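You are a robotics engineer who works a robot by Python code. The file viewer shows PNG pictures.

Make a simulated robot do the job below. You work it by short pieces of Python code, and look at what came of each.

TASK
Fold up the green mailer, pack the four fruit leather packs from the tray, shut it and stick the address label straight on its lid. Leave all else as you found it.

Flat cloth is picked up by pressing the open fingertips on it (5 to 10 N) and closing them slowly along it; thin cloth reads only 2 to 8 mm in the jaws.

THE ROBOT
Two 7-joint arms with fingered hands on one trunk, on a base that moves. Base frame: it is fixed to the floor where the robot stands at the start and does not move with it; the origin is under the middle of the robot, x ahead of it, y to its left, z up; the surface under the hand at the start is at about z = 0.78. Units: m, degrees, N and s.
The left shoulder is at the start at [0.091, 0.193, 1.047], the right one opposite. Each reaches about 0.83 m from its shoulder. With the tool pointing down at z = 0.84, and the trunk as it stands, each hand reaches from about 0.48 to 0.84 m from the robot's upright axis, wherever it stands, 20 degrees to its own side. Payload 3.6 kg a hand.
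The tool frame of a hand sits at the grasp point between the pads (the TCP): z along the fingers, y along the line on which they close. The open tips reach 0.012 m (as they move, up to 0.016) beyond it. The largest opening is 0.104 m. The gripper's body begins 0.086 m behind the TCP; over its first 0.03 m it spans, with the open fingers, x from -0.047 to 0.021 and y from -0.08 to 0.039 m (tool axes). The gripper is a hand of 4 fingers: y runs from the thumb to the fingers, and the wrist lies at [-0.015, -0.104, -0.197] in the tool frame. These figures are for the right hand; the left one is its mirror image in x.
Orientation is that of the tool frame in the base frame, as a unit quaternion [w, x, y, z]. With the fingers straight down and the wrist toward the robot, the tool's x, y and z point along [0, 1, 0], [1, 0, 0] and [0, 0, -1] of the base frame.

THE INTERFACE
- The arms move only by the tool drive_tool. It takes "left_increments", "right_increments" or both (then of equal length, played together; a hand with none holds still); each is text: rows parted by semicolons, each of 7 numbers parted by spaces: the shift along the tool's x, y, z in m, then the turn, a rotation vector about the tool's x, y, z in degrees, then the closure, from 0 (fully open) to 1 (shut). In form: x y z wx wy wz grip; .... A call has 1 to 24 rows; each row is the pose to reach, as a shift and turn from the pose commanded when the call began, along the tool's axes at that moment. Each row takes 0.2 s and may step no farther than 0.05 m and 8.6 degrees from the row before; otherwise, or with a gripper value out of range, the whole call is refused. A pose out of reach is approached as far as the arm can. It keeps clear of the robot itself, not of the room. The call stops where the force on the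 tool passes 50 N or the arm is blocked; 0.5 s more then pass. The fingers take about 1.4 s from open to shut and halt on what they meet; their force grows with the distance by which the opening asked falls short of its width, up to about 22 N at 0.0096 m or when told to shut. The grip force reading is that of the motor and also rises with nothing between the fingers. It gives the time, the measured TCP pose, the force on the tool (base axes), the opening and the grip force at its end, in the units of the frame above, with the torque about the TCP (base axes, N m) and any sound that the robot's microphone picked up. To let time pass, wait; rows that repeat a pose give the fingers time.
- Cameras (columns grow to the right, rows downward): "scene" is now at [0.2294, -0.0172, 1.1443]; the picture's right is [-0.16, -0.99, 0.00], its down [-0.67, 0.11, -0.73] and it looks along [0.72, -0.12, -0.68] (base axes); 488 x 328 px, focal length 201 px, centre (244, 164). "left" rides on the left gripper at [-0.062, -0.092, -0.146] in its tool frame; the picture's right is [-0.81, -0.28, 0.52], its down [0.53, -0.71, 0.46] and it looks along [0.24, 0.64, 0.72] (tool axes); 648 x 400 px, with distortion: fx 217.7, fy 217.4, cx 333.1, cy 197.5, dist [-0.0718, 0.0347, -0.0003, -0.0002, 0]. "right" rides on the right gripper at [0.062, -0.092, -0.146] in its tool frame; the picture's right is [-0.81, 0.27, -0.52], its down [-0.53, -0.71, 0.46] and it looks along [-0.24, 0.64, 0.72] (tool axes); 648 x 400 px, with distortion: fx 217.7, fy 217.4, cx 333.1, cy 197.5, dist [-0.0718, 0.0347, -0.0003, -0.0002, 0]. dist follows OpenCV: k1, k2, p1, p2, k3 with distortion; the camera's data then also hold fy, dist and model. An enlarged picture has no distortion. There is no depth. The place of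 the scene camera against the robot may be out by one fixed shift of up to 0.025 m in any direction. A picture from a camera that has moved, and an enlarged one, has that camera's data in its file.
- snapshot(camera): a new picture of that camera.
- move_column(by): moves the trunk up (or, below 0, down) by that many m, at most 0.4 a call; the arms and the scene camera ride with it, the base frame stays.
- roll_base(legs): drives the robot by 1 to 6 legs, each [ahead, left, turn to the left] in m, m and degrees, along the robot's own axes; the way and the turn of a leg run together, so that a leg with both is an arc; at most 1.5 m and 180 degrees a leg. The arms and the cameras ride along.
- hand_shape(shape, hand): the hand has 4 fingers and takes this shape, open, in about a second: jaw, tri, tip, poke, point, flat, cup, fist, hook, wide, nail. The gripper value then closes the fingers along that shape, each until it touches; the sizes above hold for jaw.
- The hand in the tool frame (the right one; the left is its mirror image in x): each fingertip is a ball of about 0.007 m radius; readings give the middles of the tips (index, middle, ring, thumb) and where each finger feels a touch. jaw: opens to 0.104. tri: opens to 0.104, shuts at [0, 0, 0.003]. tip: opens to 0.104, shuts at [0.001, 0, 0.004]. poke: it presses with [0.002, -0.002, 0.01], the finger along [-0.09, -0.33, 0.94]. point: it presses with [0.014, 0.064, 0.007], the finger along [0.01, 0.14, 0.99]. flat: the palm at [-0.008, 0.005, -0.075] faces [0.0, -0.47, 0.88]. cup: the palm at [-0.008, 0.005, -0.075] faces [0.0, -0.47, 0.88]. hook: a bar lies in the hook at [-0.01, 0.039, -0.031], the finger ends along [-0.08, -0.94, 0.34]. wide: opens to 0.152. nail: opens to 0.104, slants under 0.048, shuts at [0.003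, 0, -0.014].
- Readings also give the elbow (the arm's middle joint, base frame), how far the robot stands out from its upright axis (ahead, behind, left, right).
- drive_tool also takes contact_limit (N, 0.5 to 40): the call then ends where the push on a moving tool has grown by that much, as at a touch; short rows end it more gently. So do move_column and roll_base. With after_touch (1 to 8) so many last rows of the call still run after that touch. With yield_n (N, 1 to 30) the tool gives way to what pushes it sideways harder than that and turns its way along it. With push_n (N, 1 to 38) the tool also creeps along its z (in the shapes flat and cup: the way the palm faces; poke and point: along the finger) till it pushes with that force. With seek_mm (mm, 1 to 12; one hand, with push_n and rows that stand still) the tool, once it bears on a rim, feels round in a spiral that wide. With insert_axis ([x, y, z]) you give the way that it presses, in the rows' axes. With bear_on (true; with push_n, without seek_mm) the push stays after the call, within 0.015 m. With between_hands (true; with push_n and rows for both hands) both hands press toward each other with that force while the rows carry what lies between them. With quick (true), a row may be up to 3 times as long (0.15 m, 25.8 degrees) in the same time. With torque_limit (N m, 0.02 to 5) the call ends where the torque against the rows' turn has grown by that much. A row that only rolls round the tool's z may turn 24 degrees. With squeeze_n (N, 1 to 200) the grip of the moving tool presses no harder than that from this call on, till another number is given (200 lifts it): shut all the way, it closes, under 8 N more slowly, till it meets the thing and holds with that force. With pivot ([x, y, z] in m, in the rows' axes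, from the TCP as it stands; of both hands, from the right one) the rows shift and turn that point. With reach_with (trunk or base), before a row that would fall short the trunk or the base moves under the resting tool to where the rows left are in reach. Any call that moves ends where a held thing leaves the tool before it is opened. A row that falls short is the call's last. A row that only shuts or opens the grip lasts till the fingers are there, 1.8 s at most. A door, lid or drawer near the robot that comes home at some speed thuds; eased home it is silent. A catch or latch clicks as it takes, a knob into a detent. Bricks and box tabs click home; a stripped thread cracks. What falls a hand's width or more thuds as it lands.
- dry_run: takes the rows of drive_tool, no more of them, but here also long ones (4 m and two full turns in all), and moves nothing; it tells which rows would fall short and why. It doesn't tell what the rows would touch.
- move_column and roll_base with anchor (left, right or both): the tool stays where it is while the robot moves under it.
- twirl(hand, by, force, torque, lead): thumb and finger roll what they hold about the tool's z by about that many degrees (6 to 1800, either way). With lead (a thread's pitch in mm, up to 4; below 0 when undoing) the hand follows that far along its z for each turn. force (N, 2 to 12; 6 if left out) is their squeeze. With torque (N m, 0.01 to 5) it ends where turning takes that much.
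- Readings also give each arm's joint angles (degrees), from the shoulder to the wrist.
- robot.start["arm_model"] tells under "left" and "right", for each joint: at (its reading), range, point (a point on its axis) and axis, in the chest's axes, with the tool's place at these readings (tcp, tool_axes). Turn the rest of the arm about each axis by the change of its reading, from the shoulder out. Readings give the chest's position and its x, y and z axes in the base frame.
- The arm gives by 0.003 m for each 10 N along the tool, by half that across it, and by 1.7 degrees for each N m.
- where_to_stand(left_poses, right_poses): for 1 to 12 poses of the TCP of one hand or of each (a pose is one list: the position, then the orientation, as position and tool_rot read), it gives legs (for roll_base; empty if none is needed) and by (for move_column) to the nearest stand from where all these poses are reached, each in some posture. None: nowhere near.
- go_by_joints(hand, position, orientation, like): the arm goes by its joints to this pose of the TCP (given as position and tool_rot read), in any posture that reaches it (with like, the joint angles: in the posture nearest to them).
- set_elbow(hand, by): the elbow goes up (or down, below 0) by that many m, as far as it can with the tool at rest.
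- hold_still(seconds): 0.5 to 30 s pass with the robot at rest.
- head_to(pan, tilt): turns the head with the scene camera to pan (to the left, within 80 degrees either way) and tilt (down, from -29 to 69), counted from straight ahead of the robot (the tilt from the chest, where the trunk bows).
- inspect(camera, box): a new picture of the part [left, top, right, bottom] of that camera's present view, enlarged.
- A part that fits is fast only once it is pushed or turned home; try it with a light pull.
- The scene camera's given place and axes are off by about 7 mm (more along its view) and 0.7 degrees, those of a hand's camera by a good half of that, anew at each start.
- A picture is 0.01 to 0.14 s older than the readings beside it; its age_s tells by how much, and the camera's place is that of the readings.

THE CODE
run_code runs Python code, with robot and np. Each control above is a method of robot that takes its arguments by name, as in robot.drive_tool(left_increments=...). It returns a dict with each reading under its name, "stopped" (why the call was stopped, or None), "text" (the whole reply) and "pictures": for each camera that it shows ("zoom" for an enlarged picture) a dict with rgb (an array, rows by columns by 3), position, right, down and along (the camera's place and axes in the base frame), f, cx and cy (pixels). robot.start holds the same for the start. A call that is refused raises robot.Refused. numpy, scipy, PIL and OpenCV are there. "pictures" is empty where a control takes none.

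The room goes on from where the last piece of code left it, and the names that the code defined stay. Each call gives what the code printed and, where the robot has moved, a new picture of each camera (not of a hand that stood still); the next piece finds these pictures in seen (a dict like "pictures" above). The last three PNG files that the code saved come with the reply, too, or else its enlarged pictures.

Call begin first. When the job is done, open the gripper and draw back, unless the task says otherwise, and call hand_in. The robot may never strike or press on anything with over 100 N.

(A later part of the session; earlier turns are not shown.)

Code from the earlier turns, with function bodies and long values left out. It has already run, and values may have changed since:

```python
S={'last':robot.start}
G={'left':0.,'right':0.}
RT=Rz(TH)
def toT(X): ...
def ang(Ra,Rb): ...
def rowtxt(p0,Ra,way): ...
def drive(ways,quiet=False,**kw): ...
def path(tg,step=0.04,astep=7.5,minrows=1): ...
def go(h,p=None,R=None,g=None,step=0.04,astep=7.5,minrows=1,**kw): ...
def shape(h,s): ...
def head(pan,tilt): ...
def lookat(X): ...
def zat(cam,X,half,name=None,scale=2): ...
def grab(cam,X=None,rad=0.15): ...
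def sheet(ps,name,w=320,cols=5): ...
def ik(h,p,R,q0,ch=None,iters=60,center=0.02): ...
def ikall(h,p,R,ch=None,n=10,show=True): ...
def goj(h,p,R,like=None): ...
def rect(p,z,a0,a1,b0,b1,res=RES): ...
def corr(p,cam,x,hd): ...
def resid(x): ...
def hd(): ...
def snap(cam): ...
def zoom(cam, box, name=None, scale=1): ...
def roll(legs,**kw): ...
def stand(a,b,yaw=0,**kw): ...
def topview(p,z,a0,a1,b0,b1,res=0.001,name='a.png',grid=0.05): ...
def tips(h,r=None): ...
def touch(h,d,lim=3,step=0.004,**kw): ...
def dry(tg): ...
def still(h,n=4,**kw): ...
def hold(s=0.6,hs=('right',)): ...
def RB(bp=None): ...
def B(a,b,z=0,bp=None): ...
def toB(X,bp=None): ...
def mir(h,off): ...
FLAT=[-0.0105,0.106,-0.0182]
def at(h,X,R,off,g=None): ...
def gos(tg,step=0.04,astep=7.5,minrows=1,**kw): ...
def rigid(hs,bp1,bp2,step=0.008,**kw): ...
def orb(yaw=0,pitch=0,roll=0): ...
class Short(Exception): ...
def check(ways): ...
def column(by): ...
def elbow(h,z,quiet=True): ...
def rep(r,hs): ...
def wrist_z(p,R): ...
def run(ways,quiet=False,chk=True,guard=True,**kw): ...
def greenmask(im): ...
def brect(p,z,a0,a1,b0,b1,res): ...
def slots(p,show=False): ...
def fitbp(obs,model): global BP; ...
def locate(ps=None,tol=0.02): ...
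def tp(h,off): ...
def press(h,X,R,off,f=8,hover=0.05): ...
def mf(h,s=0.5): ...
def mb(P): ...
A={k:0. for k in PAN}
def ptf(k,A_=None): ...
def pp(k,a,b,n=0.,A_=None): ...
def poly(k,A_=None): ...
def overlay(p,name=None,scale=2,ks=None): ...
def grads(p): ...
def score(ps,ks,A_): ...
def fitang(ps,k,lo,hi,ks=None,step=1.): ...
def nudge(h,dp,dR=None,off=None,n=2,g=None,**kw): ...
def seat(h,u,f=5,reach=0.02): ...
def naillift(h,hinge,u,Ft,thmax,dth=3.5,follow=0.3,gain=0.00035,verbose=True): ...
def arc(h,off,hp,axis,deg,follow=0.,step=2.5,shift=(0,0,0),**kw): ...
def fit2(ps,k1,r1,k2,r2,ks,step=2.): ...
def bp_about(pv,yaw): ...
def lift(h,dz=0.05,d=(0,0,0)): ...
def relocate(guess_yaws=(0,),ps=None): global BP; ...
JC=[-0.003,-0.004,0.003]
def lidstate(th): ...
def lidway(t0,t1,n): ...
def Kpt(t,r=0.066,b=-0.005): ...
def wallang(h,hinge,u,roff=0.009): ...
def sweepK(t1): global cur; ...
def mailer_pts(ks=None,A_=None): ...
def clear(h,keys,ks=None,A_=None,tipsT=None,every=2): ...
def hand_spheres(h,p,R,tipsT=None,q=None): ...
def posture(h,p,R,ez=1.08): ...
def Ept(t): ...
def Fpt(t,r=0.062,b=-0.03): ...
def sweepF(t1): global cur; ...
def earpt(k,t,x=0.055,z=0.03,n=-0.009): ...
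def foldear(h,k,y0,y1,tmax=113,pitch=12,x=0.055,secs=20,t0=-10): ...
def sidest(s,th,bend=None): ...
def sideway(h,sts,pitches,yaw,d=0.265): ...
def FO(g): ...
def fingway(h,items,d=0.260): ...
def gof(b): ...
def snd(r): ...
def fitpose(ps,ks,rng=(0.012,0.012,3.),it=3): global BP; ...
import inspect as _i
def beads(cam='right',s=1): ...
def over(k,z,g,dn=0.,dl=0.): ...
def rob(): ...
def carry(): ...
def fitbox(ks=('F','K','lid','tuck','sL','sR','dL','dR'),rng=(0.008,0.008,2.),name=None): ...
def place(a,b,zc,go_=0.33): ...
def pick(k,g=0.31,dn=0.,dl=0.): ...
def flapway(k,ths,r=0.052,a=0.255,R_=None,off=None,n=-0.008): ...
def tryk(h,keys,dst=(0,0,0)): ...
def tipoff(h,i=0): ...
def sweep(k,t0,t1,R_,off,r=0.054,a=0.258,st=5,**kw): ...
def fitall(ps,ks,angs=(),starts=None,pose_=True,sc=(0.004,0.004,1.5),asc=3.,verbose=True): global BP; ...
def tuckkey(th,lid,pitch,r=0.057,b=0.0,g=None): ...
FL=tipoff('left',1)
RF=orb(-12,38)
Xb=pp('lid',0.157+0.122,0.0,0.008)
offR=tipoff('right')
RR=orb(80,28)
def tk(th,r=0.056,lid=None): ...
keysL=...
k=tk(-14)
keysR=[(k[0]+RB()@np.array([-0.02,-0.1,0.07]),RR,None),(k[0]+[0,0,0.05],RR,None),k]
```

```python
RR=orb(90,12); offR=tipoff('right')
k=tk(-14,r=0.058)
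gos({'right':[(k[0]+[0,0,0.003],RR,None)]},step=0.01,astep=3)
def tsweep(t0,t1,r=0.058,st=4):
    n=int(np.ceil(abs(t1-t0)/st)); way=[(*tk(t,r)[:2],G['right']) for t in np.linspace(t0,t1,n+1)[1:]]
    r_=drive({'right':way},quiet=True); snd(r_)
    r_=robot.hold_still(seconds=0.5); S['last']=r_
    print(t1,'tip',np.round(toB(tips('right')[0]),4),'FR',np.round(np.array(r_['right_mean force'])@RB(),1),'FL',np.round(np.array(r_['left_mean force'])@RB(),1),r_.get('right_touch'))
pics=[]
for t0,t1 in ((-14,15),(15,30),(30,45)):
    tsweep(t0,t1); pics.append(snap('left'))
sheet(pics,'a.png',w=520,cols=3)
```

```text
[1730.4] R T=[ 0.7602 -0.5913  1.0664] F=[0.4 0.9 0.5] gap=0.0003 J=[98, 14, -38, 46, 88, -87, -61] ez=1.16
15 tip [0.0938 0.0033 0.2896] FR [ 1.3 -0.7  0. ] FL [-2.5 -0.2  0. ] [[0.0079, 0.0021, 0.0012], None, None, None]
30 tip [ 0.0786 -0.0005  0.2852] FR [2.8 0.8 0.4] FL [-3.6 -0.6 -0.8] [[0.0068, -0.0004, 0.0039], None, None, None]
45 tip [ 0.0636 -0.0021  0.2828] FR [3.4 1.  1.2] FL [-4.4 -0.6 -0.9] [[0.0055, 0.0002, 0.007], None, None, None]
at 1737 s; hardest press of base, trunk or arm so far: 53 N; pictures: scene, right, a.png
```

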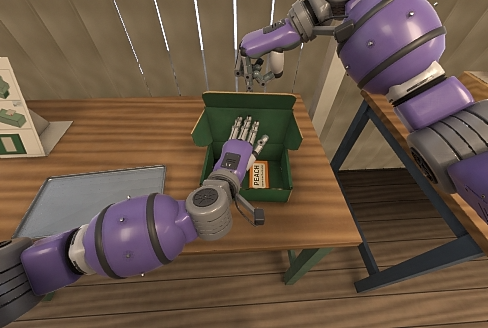

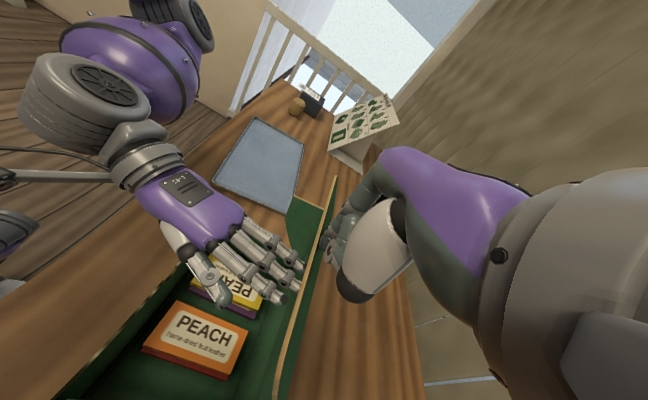

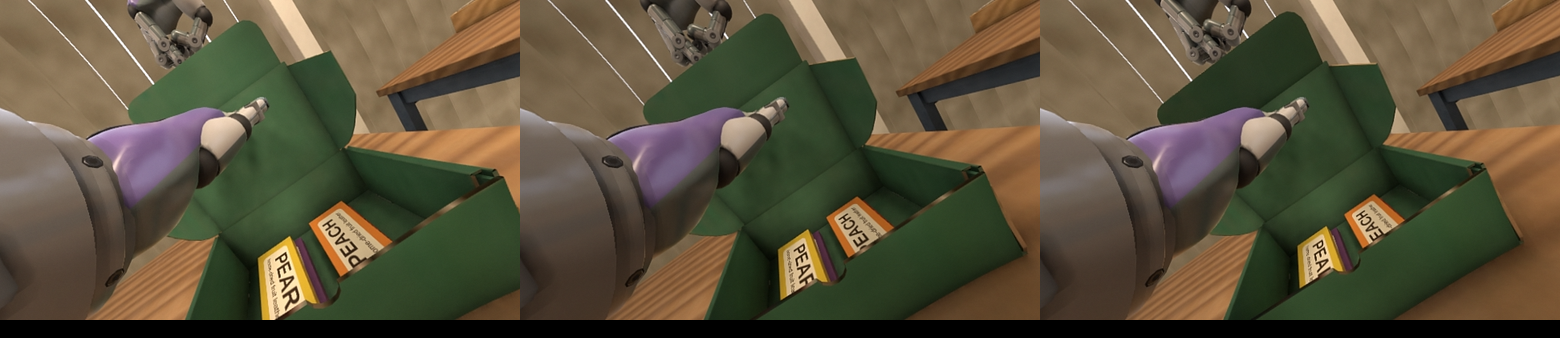

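```python
p=zat('scene',B(0.03,0,0.14),110,None,2); q=snap('left'); q2=snap('right')
fitall([p,q],['F','sL','sR'],starts=[(0.01,0,0),(0.02,0,0),(0.02,0,3),(0.02,0,-3),(0.03,0,0)])
fit2([p,q,q2],'lid',(0,25),'tuck',(10,50),['lid','tuck','dR'],2.)
fitall([p,q,q2],['F','K','lid','tuck','dL','dR','sL','sR'],angs=('K','lid','tuck','dL','dR'))
overlay(p,'a.png',2); overlay(q,'b.png',2)
print(np.round(toB(tips('right')[0]),4),np.round(toB(tips('left')[1]),4),pp('tuck',0.308,0),pp('tuck',0.366,0,-0.009))
```

```text
BP [ 0.6697 -0.5824 -6.042 ] {} 23.617
lid 12.0 tuck 20.0
BP [ 0.6701 -0.582  -5.9081] {'K': 88.4, 'lid': 12.2, 'tuck': 20.2, 'dL': 66.0, 'dR': 70.3} 108.15
[ 0.029  -0.0023  0.2828] [ 0.0486 -0.0013  0.1974] [0.0539 0.     0.2271] [0.0319 0.     0.2815]
at 1737 s; hardest press of base, trunk or arm so far: 53 N; pictures: a.png, b.png
```

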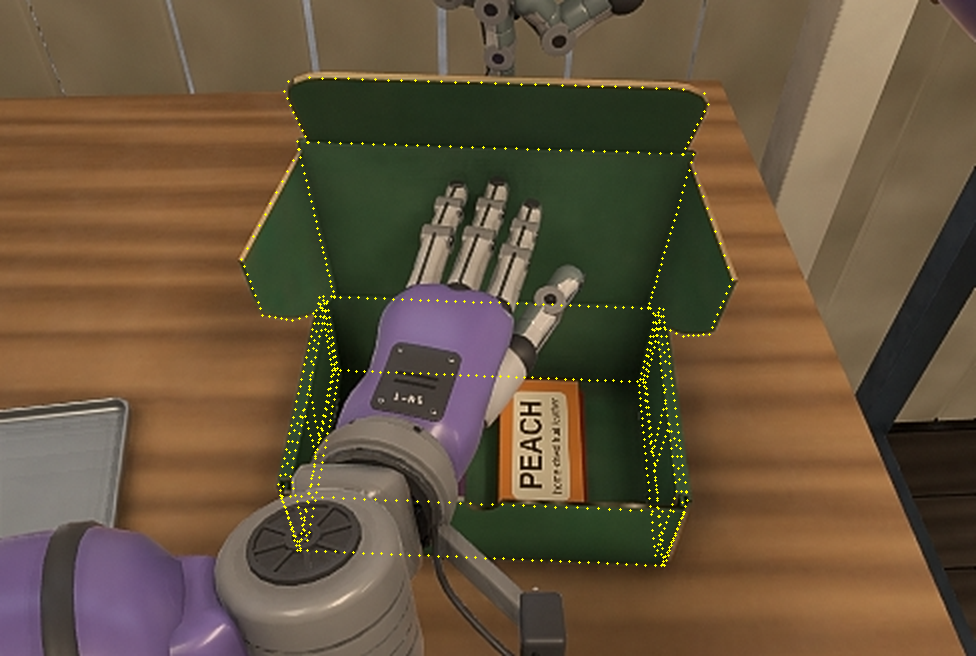

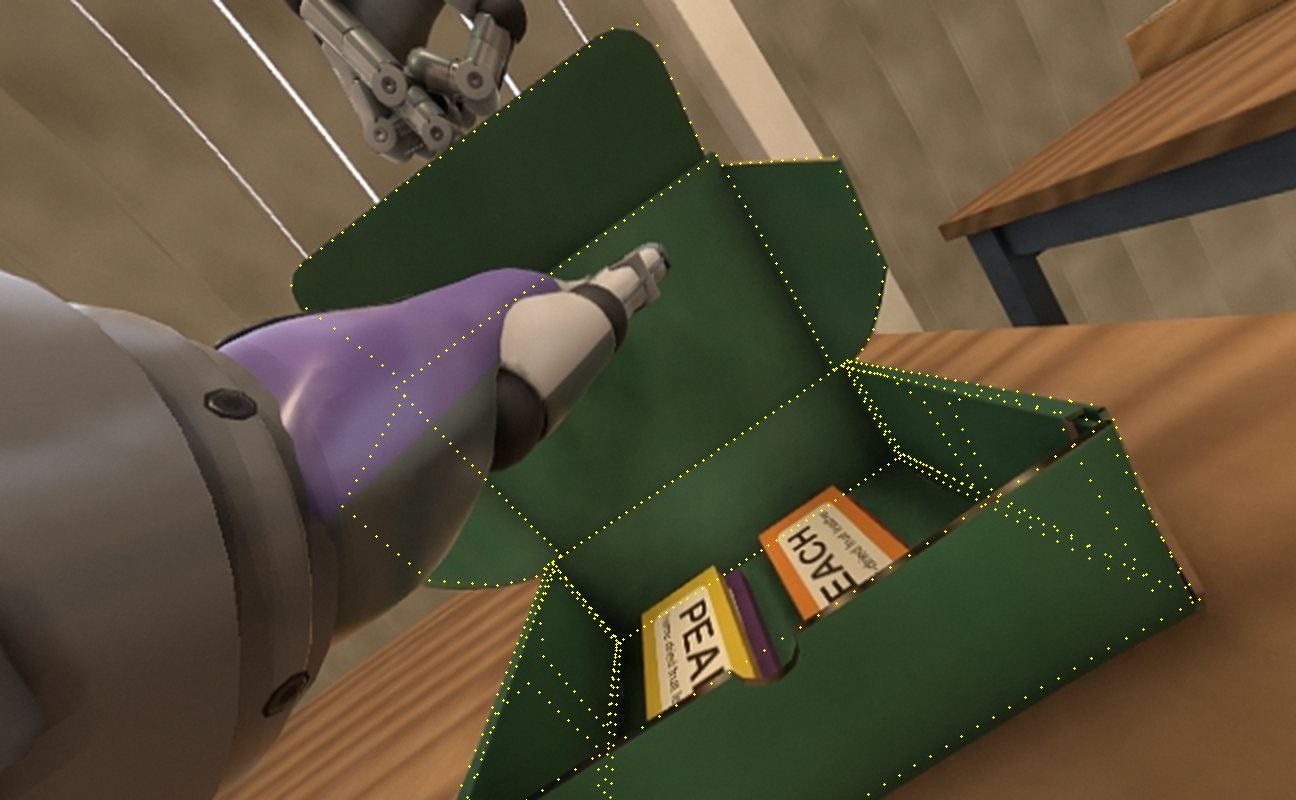

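```python
for t0,t1 in ((21,40),(40,58)):
    tsweep(t0,t1)
p=zat('scene',B(0.03,0,0.14),110,None,2); q=snap('left'); q2=snap('right')
fitall([p,q],['F','sL','sR'],starts=[(0.0,0,0),(0.01,0,0),(0.01,0,2),(0.01,0,-2)])
fit2([p,q,q2],'lid',(4,25),'tuck',(35,70),['lid','tuck','dR'],2.)
overlay(p,'a.png',2); overlay(q,'b.png',2)
print(np.round(toB(tips('right')[0]),4),np.round(toB(tips('left')[1]),4),pp('tuck',0.308,0),pp('tuck',0.366,0,-0.009))
```

```text
40 tip [0.0159 0.0014 0.2729] FR [ 4.3 -0.6  2.6] FL [-4.4  1.3 -2.4] [[0.0051, 0.005, 0.0103], None, None, None]
58 tip [0.0023 0.0031 0.2581] FR [2.8 0.6 3.2] FL [-3.5 -0.1 -0.7] [[0.0048, 0.0036, 0.0116], None, None, None]
BP [ 0.6784 -0.5811 -5.5133] {} 23.911
lid 14.0 tuck 53.0
[-0.0059  0.0013  0.2581] [ 0.0414 -0.0013  0.2016] [0.0492 0.     0.2261] [0.0002 0.     0.2585]
at 1741 s; hardest press of base, trunk or arm so far: 53 N; pictures: scene, right, a.png, b.png
```

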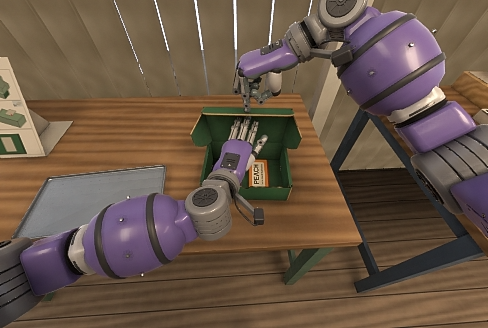

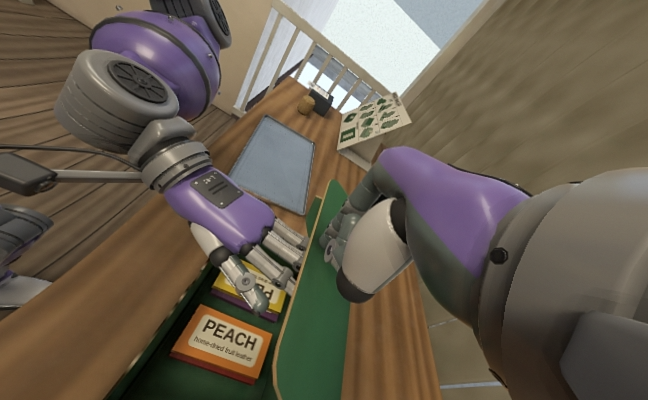

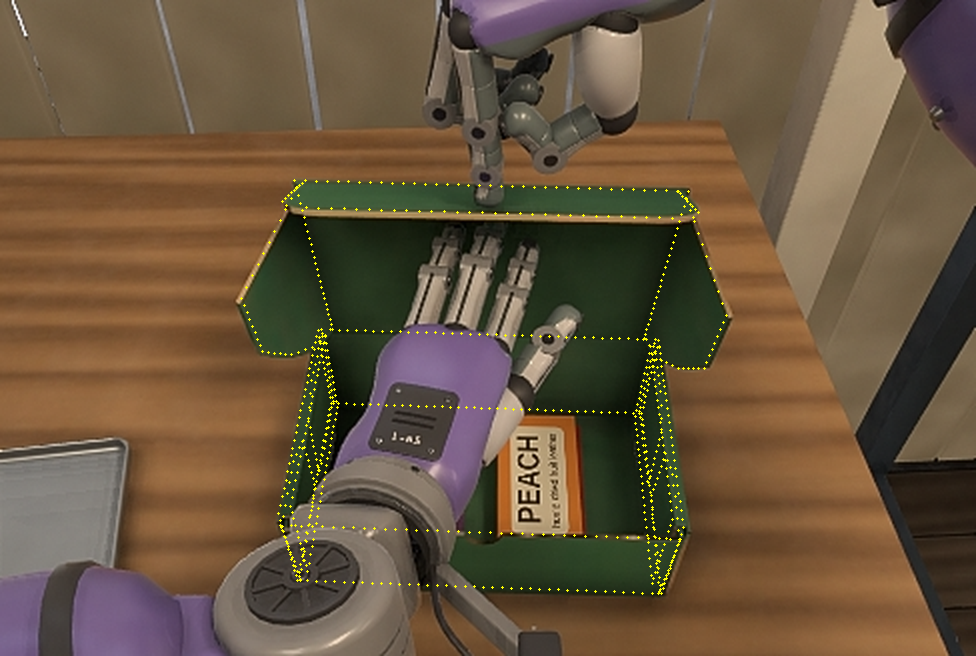

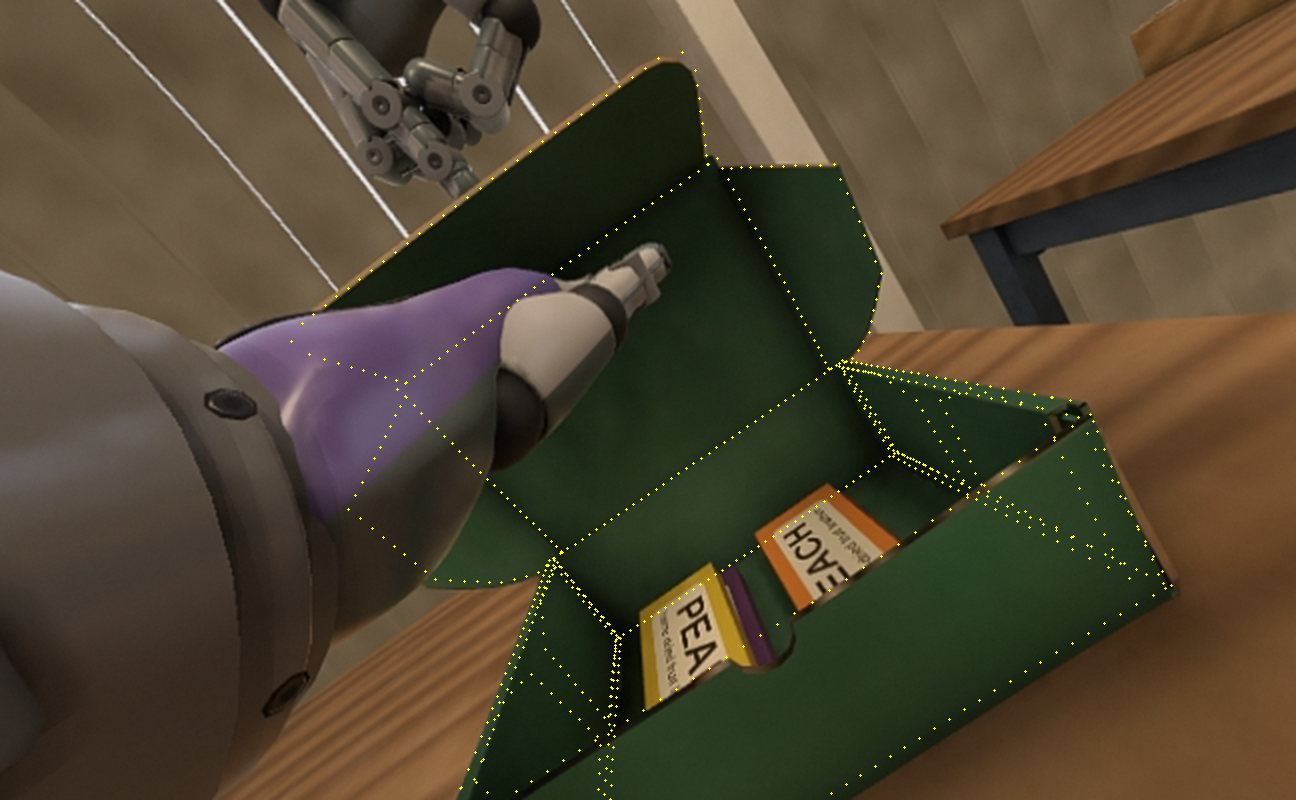

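```python
tsweep(55,70)
nudge('left',RB()@np.array([0.005,0,-0.016]),n=4)
tsweep(70,82); tsweep(82,93)
p=zat('scene',B(0.03,0,0.14),110,None,2); q=snap('left'); q2=snap('right')
A['tuck']=90
overlay(p,'a.png',2); overlay(q,'b.png',2)
```

```text
70 tip [-0.0083  0.0015  0.2432] FR [-0.8  0.2  4.4] FL [-0.1  0.2  0.1] [[0.0045, 0.0038, 0.0111], None, None, None]
82 tip [-0.0089 -0.0007  0.2317] FR [ 1.3 -0.2  3.2] FL [-3.1  0.6 -1.2] [[0.0057, 0.0037, 0.0112], None, None, None]
93 tip [-0.0095  0.0016  0.2194] FR [-0.4 -0.2  3.4] FL [ 0.2 -0.1 -0.4] [[-0.0033, 0.0023, 0.0099], None, None, None]
at 1747 s; hardest press of base, trunk or arm so far: 53 N; pictures: scene, right, left, a.png, b.png
```

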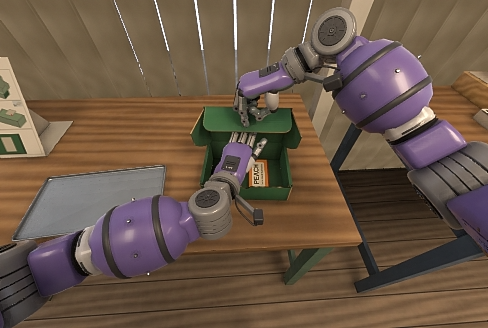

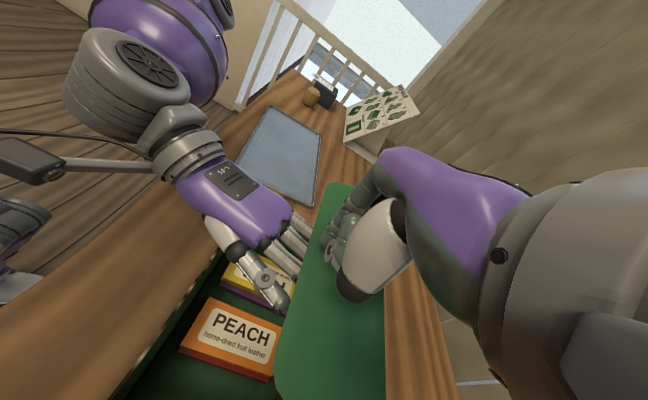

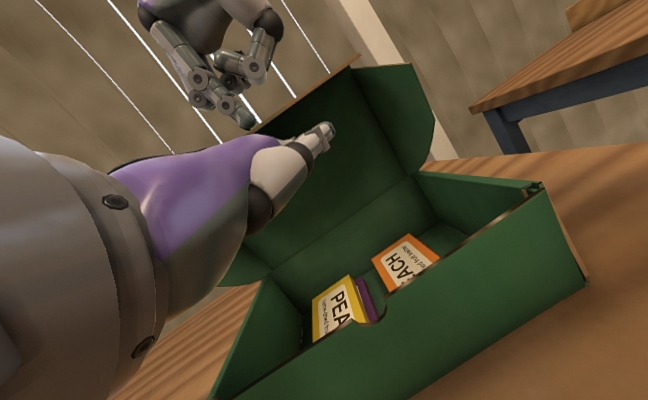

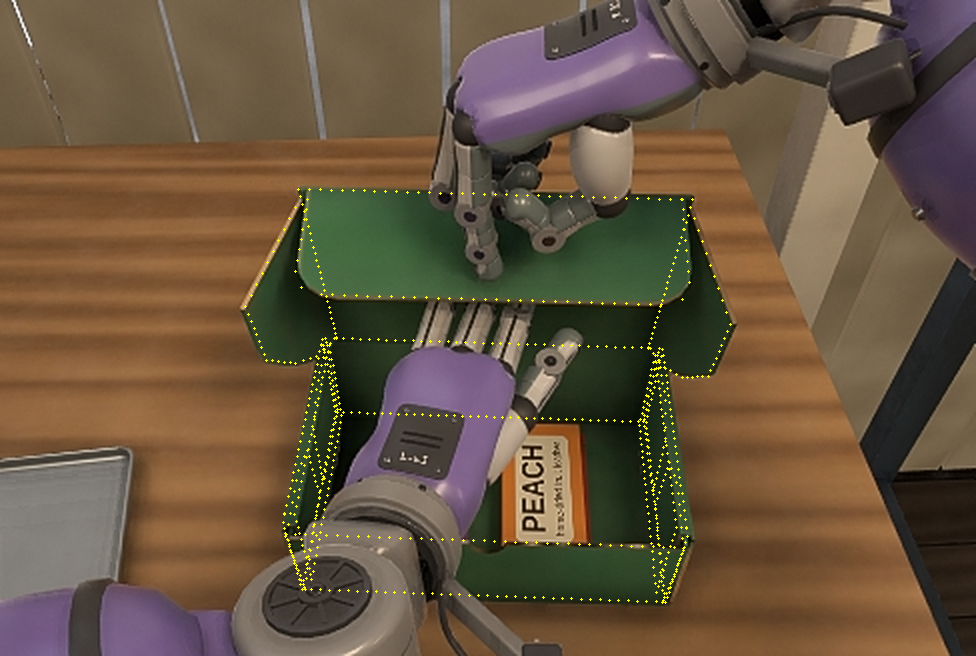

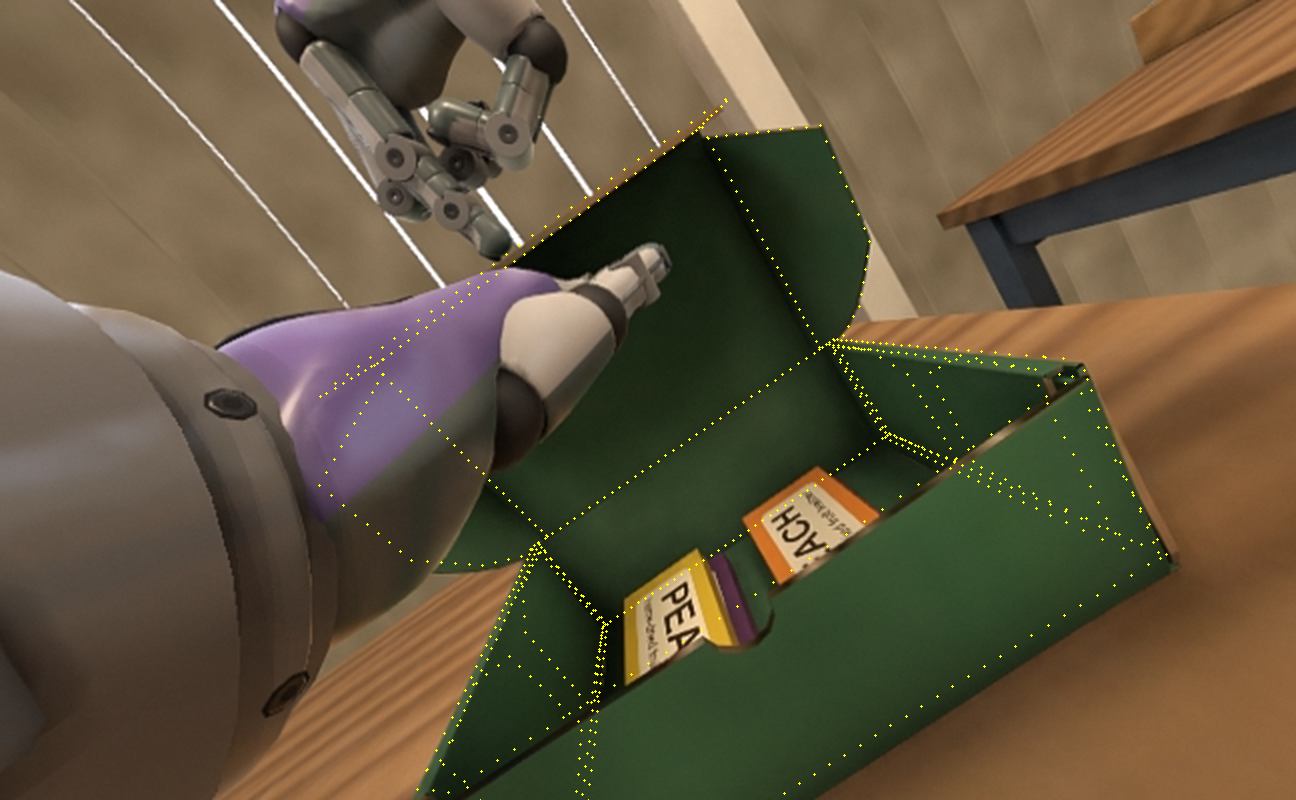

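```python
lift('right',0.075,(0.02,0,0))
gos({'left':[at('left',B(-0.04,0.02,0.19),RF,FL)]},step=0.02,guard=False)
gos({'left':[at('left',B(-0.07,0.2,0.21),orb(-35,30),FL)]},guard=False)
gos({'right':[at('right',B(0.0,-0.22,0.30),orb(70,15),offR)]})
A.update(lid=2,tuck=62)
p=zat('scene',B(0.03,0,0.14),110,None,2); q=snap('left'); q2=snap('right')
fitall([p,q],['F','sL','sR'],starts=[(0.0,0,0),(0.005,0,2),(0.005,0,-2)])
fit2([p,q,q2],'lid',(-6,12),'tuck',(50,80),['lid','tuck','dR'],2.)
fitall([p,q,q2],['F','K','lid','tuck','dL','dR','sL','sR'],angs=('K','lid','tuck','dL','dR'))
overlay(p,'a.png',2); overlay(q,'b.png',2)
```

```text
[1749.6] L T=[ 0.569  -0.5477  0.8895] F=[0.5 0.  0.3] gap=0.0004 J=[53, 38, -80, 125, -37, -66, 81] ez=0.99
[1752.1] L T=[ 0.5568 -0.3289  0.9206] F=[ 0.1 -0.1  0. ] gap=0.0004 J=[21, 82, -31, 122, -62, 1, 125] ez=1.16
[1754.3] R T=[ 0.6566 -0.7989  1.0823] F=[0.7 0.3 0. ] gap=0.0003 J=[70, 51, -18, 91, 98, -84, -40] ez=1.10
BP [ 0.6747 -0.5802 -4.9177] {} 27.377
lid 0.0 tuck 64.0
BP [ 0.6749 -0.5802 -4.9285] {'K': 88.4, 'lid': 0.1, 'tuck': 63.7, 'dL': 66.3, 'dR': 70.6} 129.426
at 1754 s; hardest press of base, trunk or arm so far: 53 N; pictures: scene, right, left, a.png, b.png
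```

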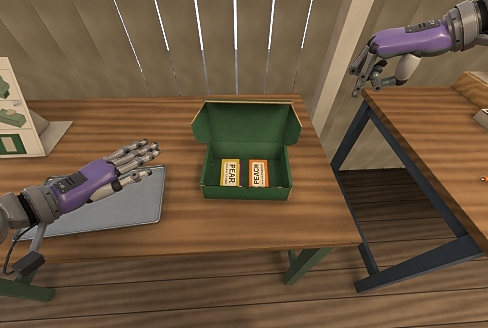

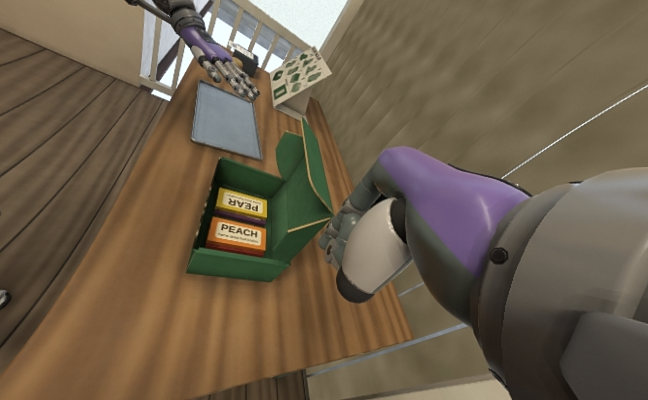

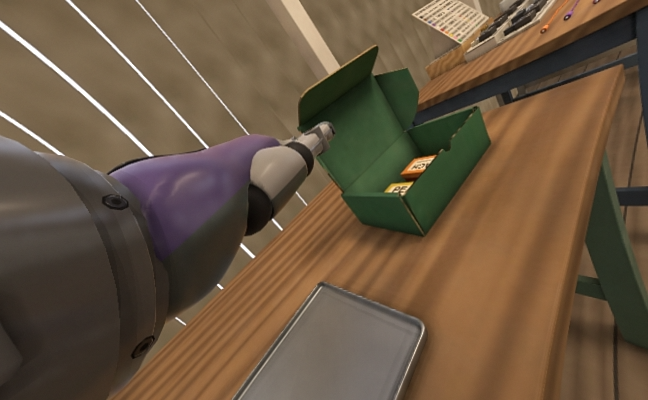

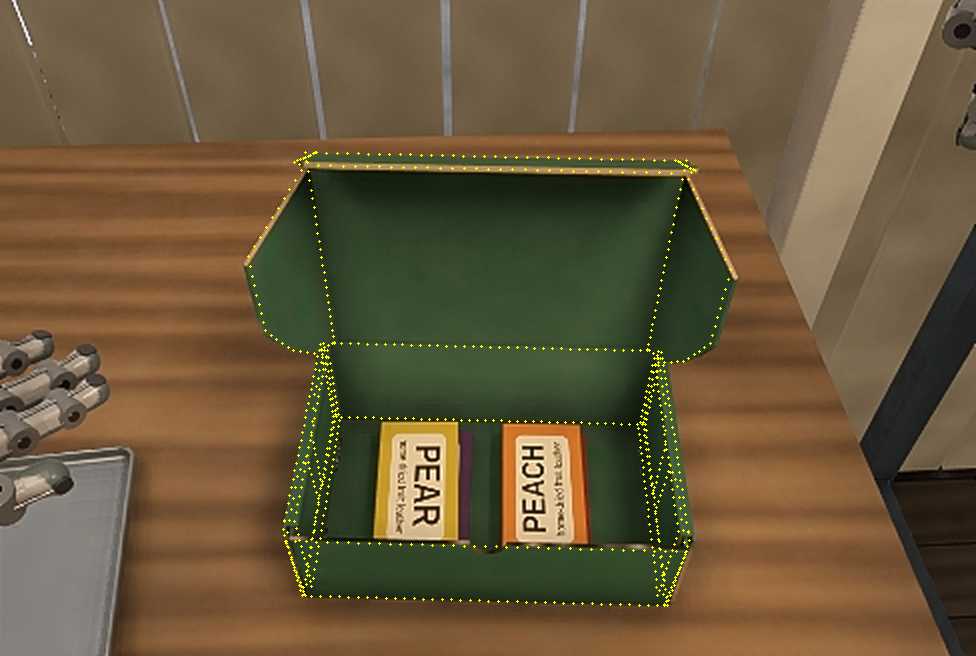

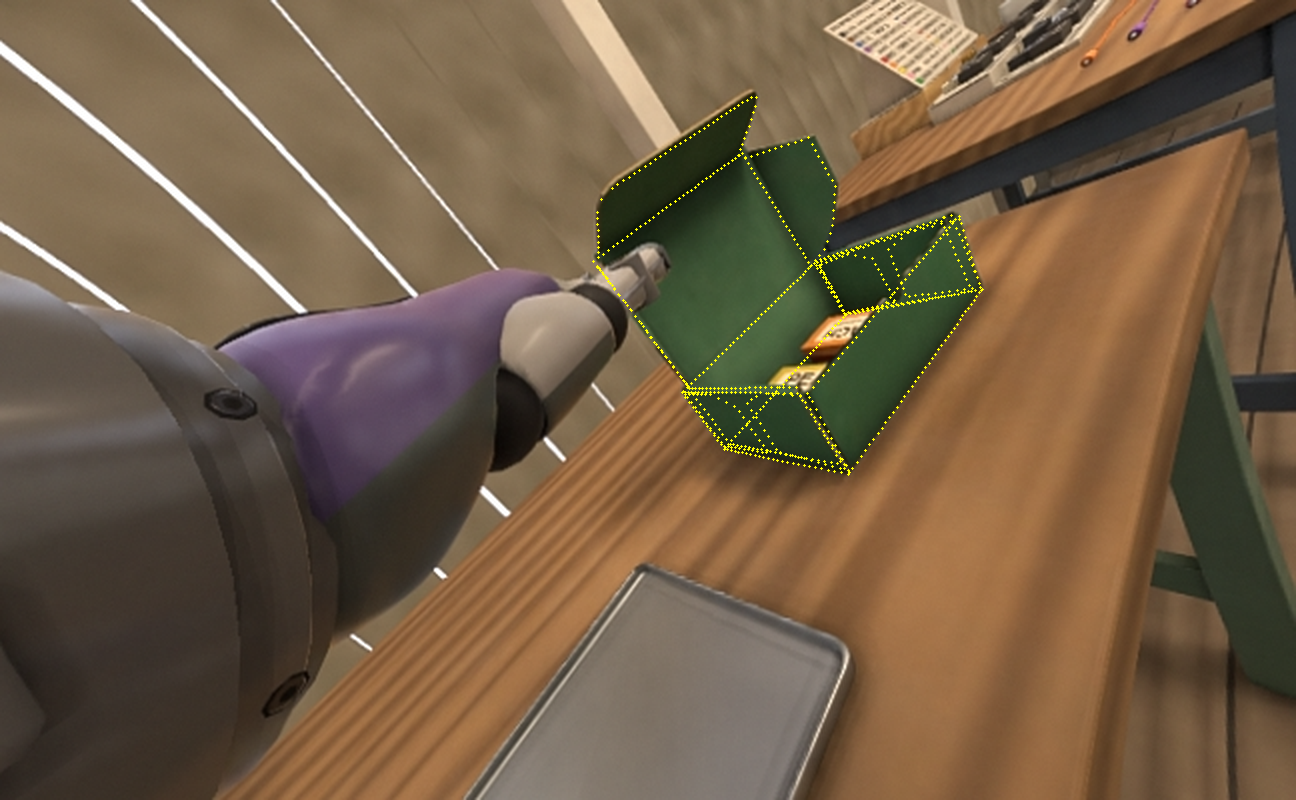

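```python
def lidf(phi):
    H=pp('lid',0.157,0.0); f=np.radians(phi)
    return H,np.array([-np.sin(f),0,np.cos(f)]),np.array([-np.cos(f),0,-np.sin(f)])
print(lidf(0)[0], pp('lid',0.308,0))
def cornerR(h,phi,al=25,be=25):
    H,u,w=lidf(phi); e=np.array([0,1. if h=='left' else -1.,0]); a_=np.radians(al); b_=np.radians(be)
    y=-w*np.cos(a_)-e*np.sin(a_); z0=-e*np.cos(a_)+w*np.sin(a_); z=z0*np.cos(b_)-u*np.sin(b_)
    return RB()@np.c_[np.cross(y,z),y,z]
TH_OFF=[0,-0.028,0.0035]
def corner(h,phi,s=0.112,d=0.042,bb=0.1135,g=None,al=25,be=25,off=None):
    H,u,w=lidf(phi); e=np.array([0,1. if h=='left' else -1.,0])
    return at(h,B(*(H+s*u+d*w+bb*e)),cornerR(h,phi,al,be),TH_OFF if off is None else off,g)
for dst in ((0.07,-0.01,0),(0.09,-0.01,0),(0.07,-0.01,-0.05)):
    print(dst)
    for h in ('left','right'):
        ks=[corner(h,-1,bb=0.18),corner(h,-1),corner(h,25),corner(h,52)]
        q=[60,40,-40,80,60,-70,-60]
        for p_,R_,g in ks:
            q,e,m,el=ik(h,p_-RT@np.array(dst),R_,q,iters=80,center=0.01); print(h,np.round(q).astype(int),round(e,3),round(m),round(el[2]+dst[2],2),round(wrist_z(p_,R_),3))
print(S['last']['left_joint angles'],S['last']['right_joint angles'])
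```

```text
[0.0817 0.     0.0787] [0.0856 0.     0.2296]
(0.07, -0.01, 0)
left [ 69  28 -21  54 104 -84  -8] 0.0 31 1.04 1.056
left [ 65  25 -24  64 101 -77  -1] 0.0 38 1.02 1.056
left [ 47  26 -12  85 101 -69 -21] 0.0 46 0.97 1.022
left [ 33  20  -2  89 106 -70 -57] 0.0 43 0.93 0.944
right [ 53  37 -10  72 105 -78   1] 0.0 37 1.02 1.056
right [ 53  32 -14  79  99 -71   7] 0.0 44 1.0 1.056
right [ 34  30  -2  96  99 -64 -16] 0.0 48 0.96 1.022
right [ 22  19   7  99 104 -65 -54] 0.0 42 0.93 0.944
(0.09, -0.01, 0)
left [ 64  31 -20  63 105 -83  -4] 0.0 32 1.03 1.056
left [ 61  27 -23  71 102 -75   2] 0.0 40 1.01 1.056
left [ 43  28 -11  90 102 -68 -20] 0.0 47 0.97 1.022
left [ 29  20  -1  93 106 -69 -56] 0.0 43 0.93 0.944
right [ 48  39  -8  78 106 -77   2] 0.0 38 1.01 1.056
right [ 49  34 -13  85 100 -70   9] 0.0 45 1.0 1.056
right [ 30  30  -1 101  99 -63 -15] 0.0 43 0.96 1.022
right [ 18  19   9 103 105 -65 -54] 0.0 41 0.93 0.944
(0.07, -0.01, -0.05)
left [ 71  31 -22  61 106 -84   0] 0.0 31 1.01 1.056
left [ 68  28 -25  70 103 -77   7] 0.0 38 0.99 1.056
left [ 50  29 -13  91 102 -68 -13] 0.0 47 0.94 1.022
left [ 34  22  -2  97 105 -68 -47] 0.0 45 0.89 0.944
right [ 56  40 -11  78 106 -78   8] 0.0 37 0.98 1.056
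right [ 56  35 -15  84 101 -72  15] 0.0 43 0.97 1.056
right [ 37  33  -3 102  99 -63  -7] 0.0 42 0.92 1.022
right [ 23  23   8 107 103 -63 -44] 0.0 37 0.88 0.944
[21.4, 82.3, -31.5, 122.5, -61.7, 0.7, 125.4] [70.2, 51.3, -17.9, 91.0, 97.5, -84.3, -40.4]
at 1754 s; hardest press of base, trunk or arm so far: 53 N; pictures: none, as the robot has not moved
```

```python
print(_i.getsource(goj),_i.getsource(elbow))
lift('left',0.1,(0,0.04,0))
shape('left','jaw'); shape('right','jaw')
gos({'right':[at('right',B(-0.04,-0.25,0.28),orb(70,25),JC,0.6)]})
column(0.03)
stand(0.205,-0.54,-5)
kL=corner('left',-1,bb=0.24,s=0.16)
r=goj('left',kL[0],kL[1],[60,40,-30,70,104,-80,-8]); print(S['last']['left_joint angles'],toT(S['last']['left_elbow']))
kR=corner('right',-1,bb=0.24,s=0.16,g=0.6)
clear('right',[kR])
gos({'right':[kR]})
go('left',g=0.6,minrows=6)
print(S['last']['left_fingertips'],S['last']['right_fingertips'])
lookat(B(0.03,0,0.12))
```

```text
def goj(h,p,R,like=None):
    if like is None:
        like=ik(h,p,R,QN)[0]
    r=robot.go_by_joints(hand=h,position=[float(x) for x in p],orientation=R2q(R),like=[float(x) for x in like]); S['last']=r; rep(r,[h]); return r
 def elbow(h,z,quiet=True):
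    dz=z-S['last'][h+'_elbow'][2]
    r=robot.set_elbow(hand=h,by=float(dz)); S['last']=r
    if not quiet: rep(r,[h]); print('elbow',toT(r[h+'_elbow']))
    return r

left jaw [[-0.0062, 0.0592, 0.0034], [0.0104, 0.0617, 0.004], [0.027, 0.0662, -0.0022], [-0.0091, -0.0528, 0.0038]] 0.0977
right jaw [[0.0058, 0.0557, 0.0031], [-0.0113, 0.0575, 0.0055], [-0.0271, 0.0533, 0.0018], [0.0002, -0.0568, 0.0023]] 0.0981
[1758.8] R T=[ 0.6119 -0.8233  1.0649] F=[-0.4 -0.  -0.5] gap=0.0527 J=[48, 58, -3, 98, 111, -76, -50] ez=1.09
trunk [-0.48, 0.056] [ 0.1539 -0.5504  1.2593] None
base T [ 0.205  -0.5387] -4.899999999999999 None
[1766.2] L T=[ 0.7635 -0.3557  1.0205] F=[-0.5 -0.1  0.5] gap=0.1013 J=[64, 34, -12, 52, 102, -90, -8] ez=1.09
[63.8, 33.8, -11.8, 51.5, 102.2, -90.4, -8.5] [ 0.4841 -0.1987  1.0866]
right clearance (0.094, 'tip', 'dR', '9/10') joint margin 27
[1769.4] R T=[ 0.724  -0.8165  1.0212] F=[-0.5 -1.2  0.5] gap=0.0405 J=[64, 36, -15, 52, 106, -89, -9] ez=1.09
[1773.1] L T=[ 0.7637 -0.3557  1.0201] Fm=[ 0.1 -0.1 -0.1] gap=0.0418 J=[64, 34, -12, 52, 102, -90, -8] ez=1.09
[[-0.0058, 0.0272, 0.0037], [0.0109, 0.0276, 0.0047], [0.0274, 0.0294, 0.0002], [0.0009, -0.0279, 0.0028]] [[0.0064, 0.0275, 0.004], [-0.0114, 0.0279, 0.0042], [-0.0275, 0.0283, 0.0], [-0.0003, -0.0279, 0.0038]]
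at 1774 s; hardest press of base, trunk or arm so far: 53 N; pictures: scene, right, left
```

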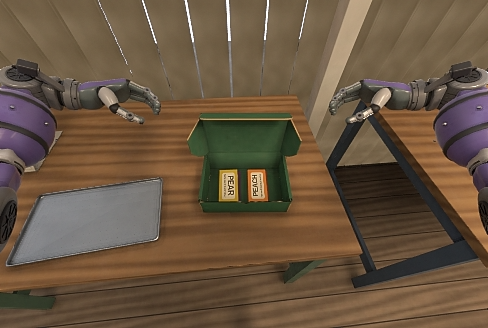

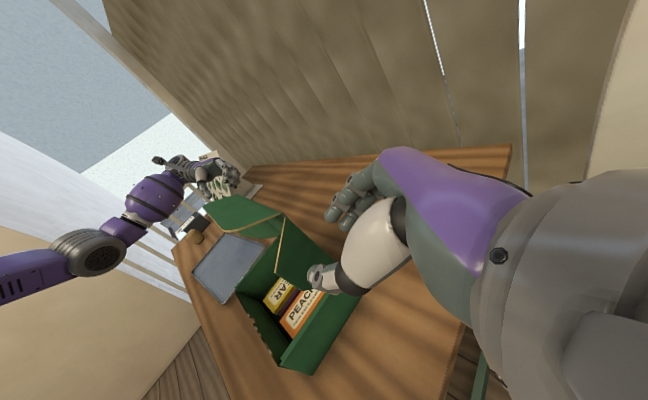

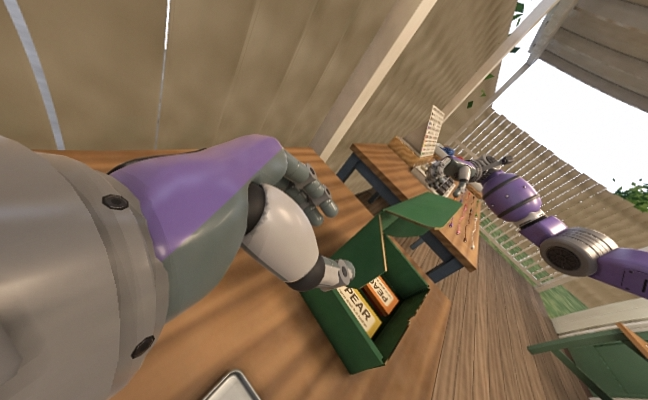

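```python
p=zat('scene',B(0.03,0,0.12),90,None,2); q=snap('left'); q2=snap('right')
fitall([p,q,q2],['F','K','lid','tuck','dL','dR','sL','sR'],angs=('K','lid','dL','dR'))
PH=A['K']-90+A['lid']; print(PH)
def lidc(X,phi):
    H,u,w=lidf(phi); x=toB(X)-H; return np.round([x@u,x@w,x[1]],4)
for h in ('left','right'):
    p_,R_,_=corner(h,PH); print(h,[lidc(p_+R_@np.array(t),PH).tolist() for t in S['last'][h+'_fingertips']])
gos({h:[corner(h,PH,bb=0.19,d=0.037),corner(h,PH,bb=0.146,d=0.037)] for h in ('left','right')},step=0.02)
for h in ('left','right'): print(h,[lidc(t,PH).tolist() for t in tips(h)])
p=zat('scene',B(0.05,0,0.15),90,'a.png',3)
```

```text
BP [ 0.6746 -0.5809 -4.7034] {'K': 88.7, 'lid': 0.8, 'dL': 67.2, 'dR': 70.6} 120.791
-0.4999999999999971
left [[0.1172, -0.0069, 0.0878], [0.1016, -0.0099, 0.0932], [0.0886, -0.0162, 0.1024], [0.1124, 0.0428, 0.1144]]
right [[0.1176, -0.007, -0.0872], [0.1014, -0.0104, -0.0937], [0.0886, -0.0153, -0.1031], [0.1116, 0.042, -0.1133]]
[1776.0] L T=[ 0.7571 -0.4499  0.9729] F=[-0.2  0.  -0.2] gap=0.0417 J=[57, 26, -14, 60, 98, -80, -6] ez=1.05
[1776.0] R T=[ 0.7335 -0.7245  0.9715] F=[ 0.3 -1.  -1.1] gap=0.0405 J=[57, 28, -17, 60, 101, -78, -7] ez=1.05
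left [[0.1179, -0.0114, 0.1205], [0.1023, -0.0144, 0.1259], [0.0893, -0.0208, 0.1352], [0.113, 0.0382, 0.1473]]
right [[0.1167, -0.0106, -0.121], [0.1005, -0.014, -0.1276], [0.0877, -0.0187, -0.1371], [0.1109, 0.0385, -0.1469]]
at 1776 s; hardest press of base, trunk or arm so far: 53 N; pictures: scene, right, left, a.png
```

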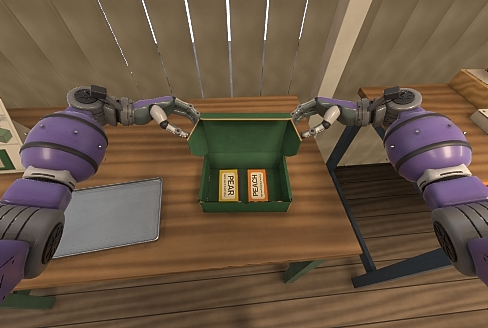

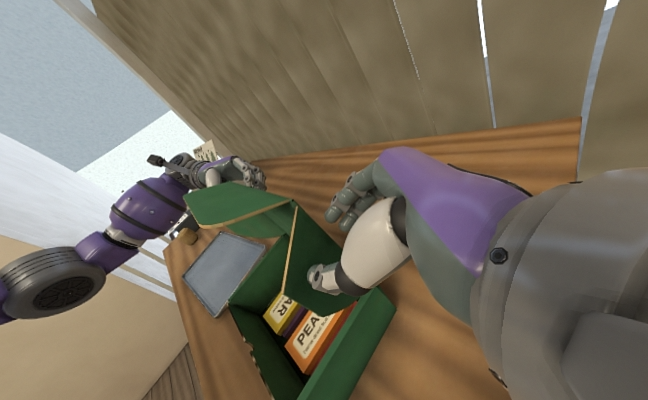

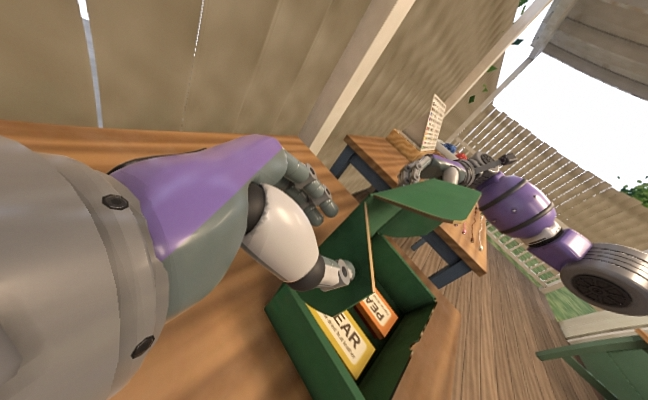

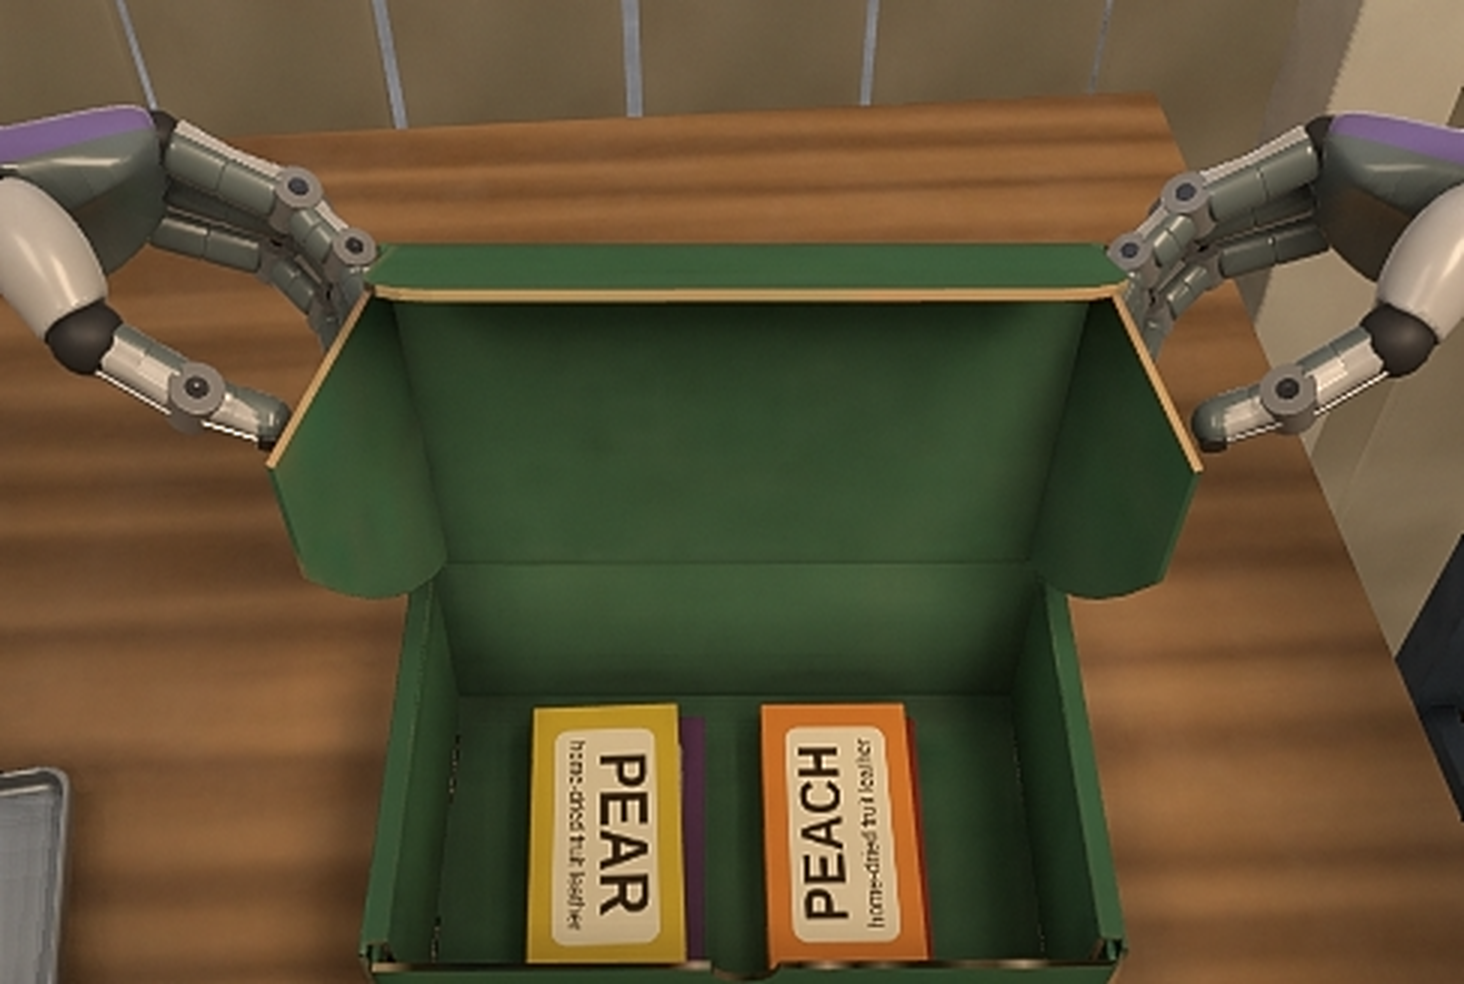

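```python
HS=('left','right')
def both(phi,step=0.004,astep=2.0,**k):
    r=gos({h:[corner(h,phi,**k)] for h in HS},step=step,astep=astep,quiet=True,guard=False); snd(r)
    r=robot.hold_still(seconds=0.5); S['last']=r
    for h in HS: print(h,'F',np.round(np.array(r[h+'_mean force'])@RB(),1),'thumb',lidc(tips(h)[3],phi),'idx',lidc(tips(h)[0],phi),''.join(c for c,t in zip('imrt',r.get(h+'_touch') or []) if t),round(r[h+'_elbow'][2],2))
both(PH,bb=0.125,d=0.039)
both(PH,bb=0.114,d=0.041)
p=zat('scene',B(0.05,0,0.13),75,'a.png',3)
```

```text
left F [0.4 0.8 0. ] thumb [0.1118 0.0394 0.125 ] idx [ 0.1157 -0.0105  0.0982] t 1.04
right F [ 0.2 -0.6 -0.2] thumb [ 0.1121  0.0374 -0.1265] idx [ 0.1187 -0.0119 -0.0991] t 1.05
left F [-0.5  1.5 -0.4] thumb [0.1113 0.0418 0.1148] idx [ 0.1166 -0.0081  0.0883] t 1.03
right F [ 0.3 -1.7  0.6] thumb [ 0.1118  0.0416 -0.1147] idx [ 0.1166 -0.0082 -0.0875] t 1.04
at 1780 s; hardest press of base, trunk or arm so far: 53 N; pictures: scene, right, left, a.png
```

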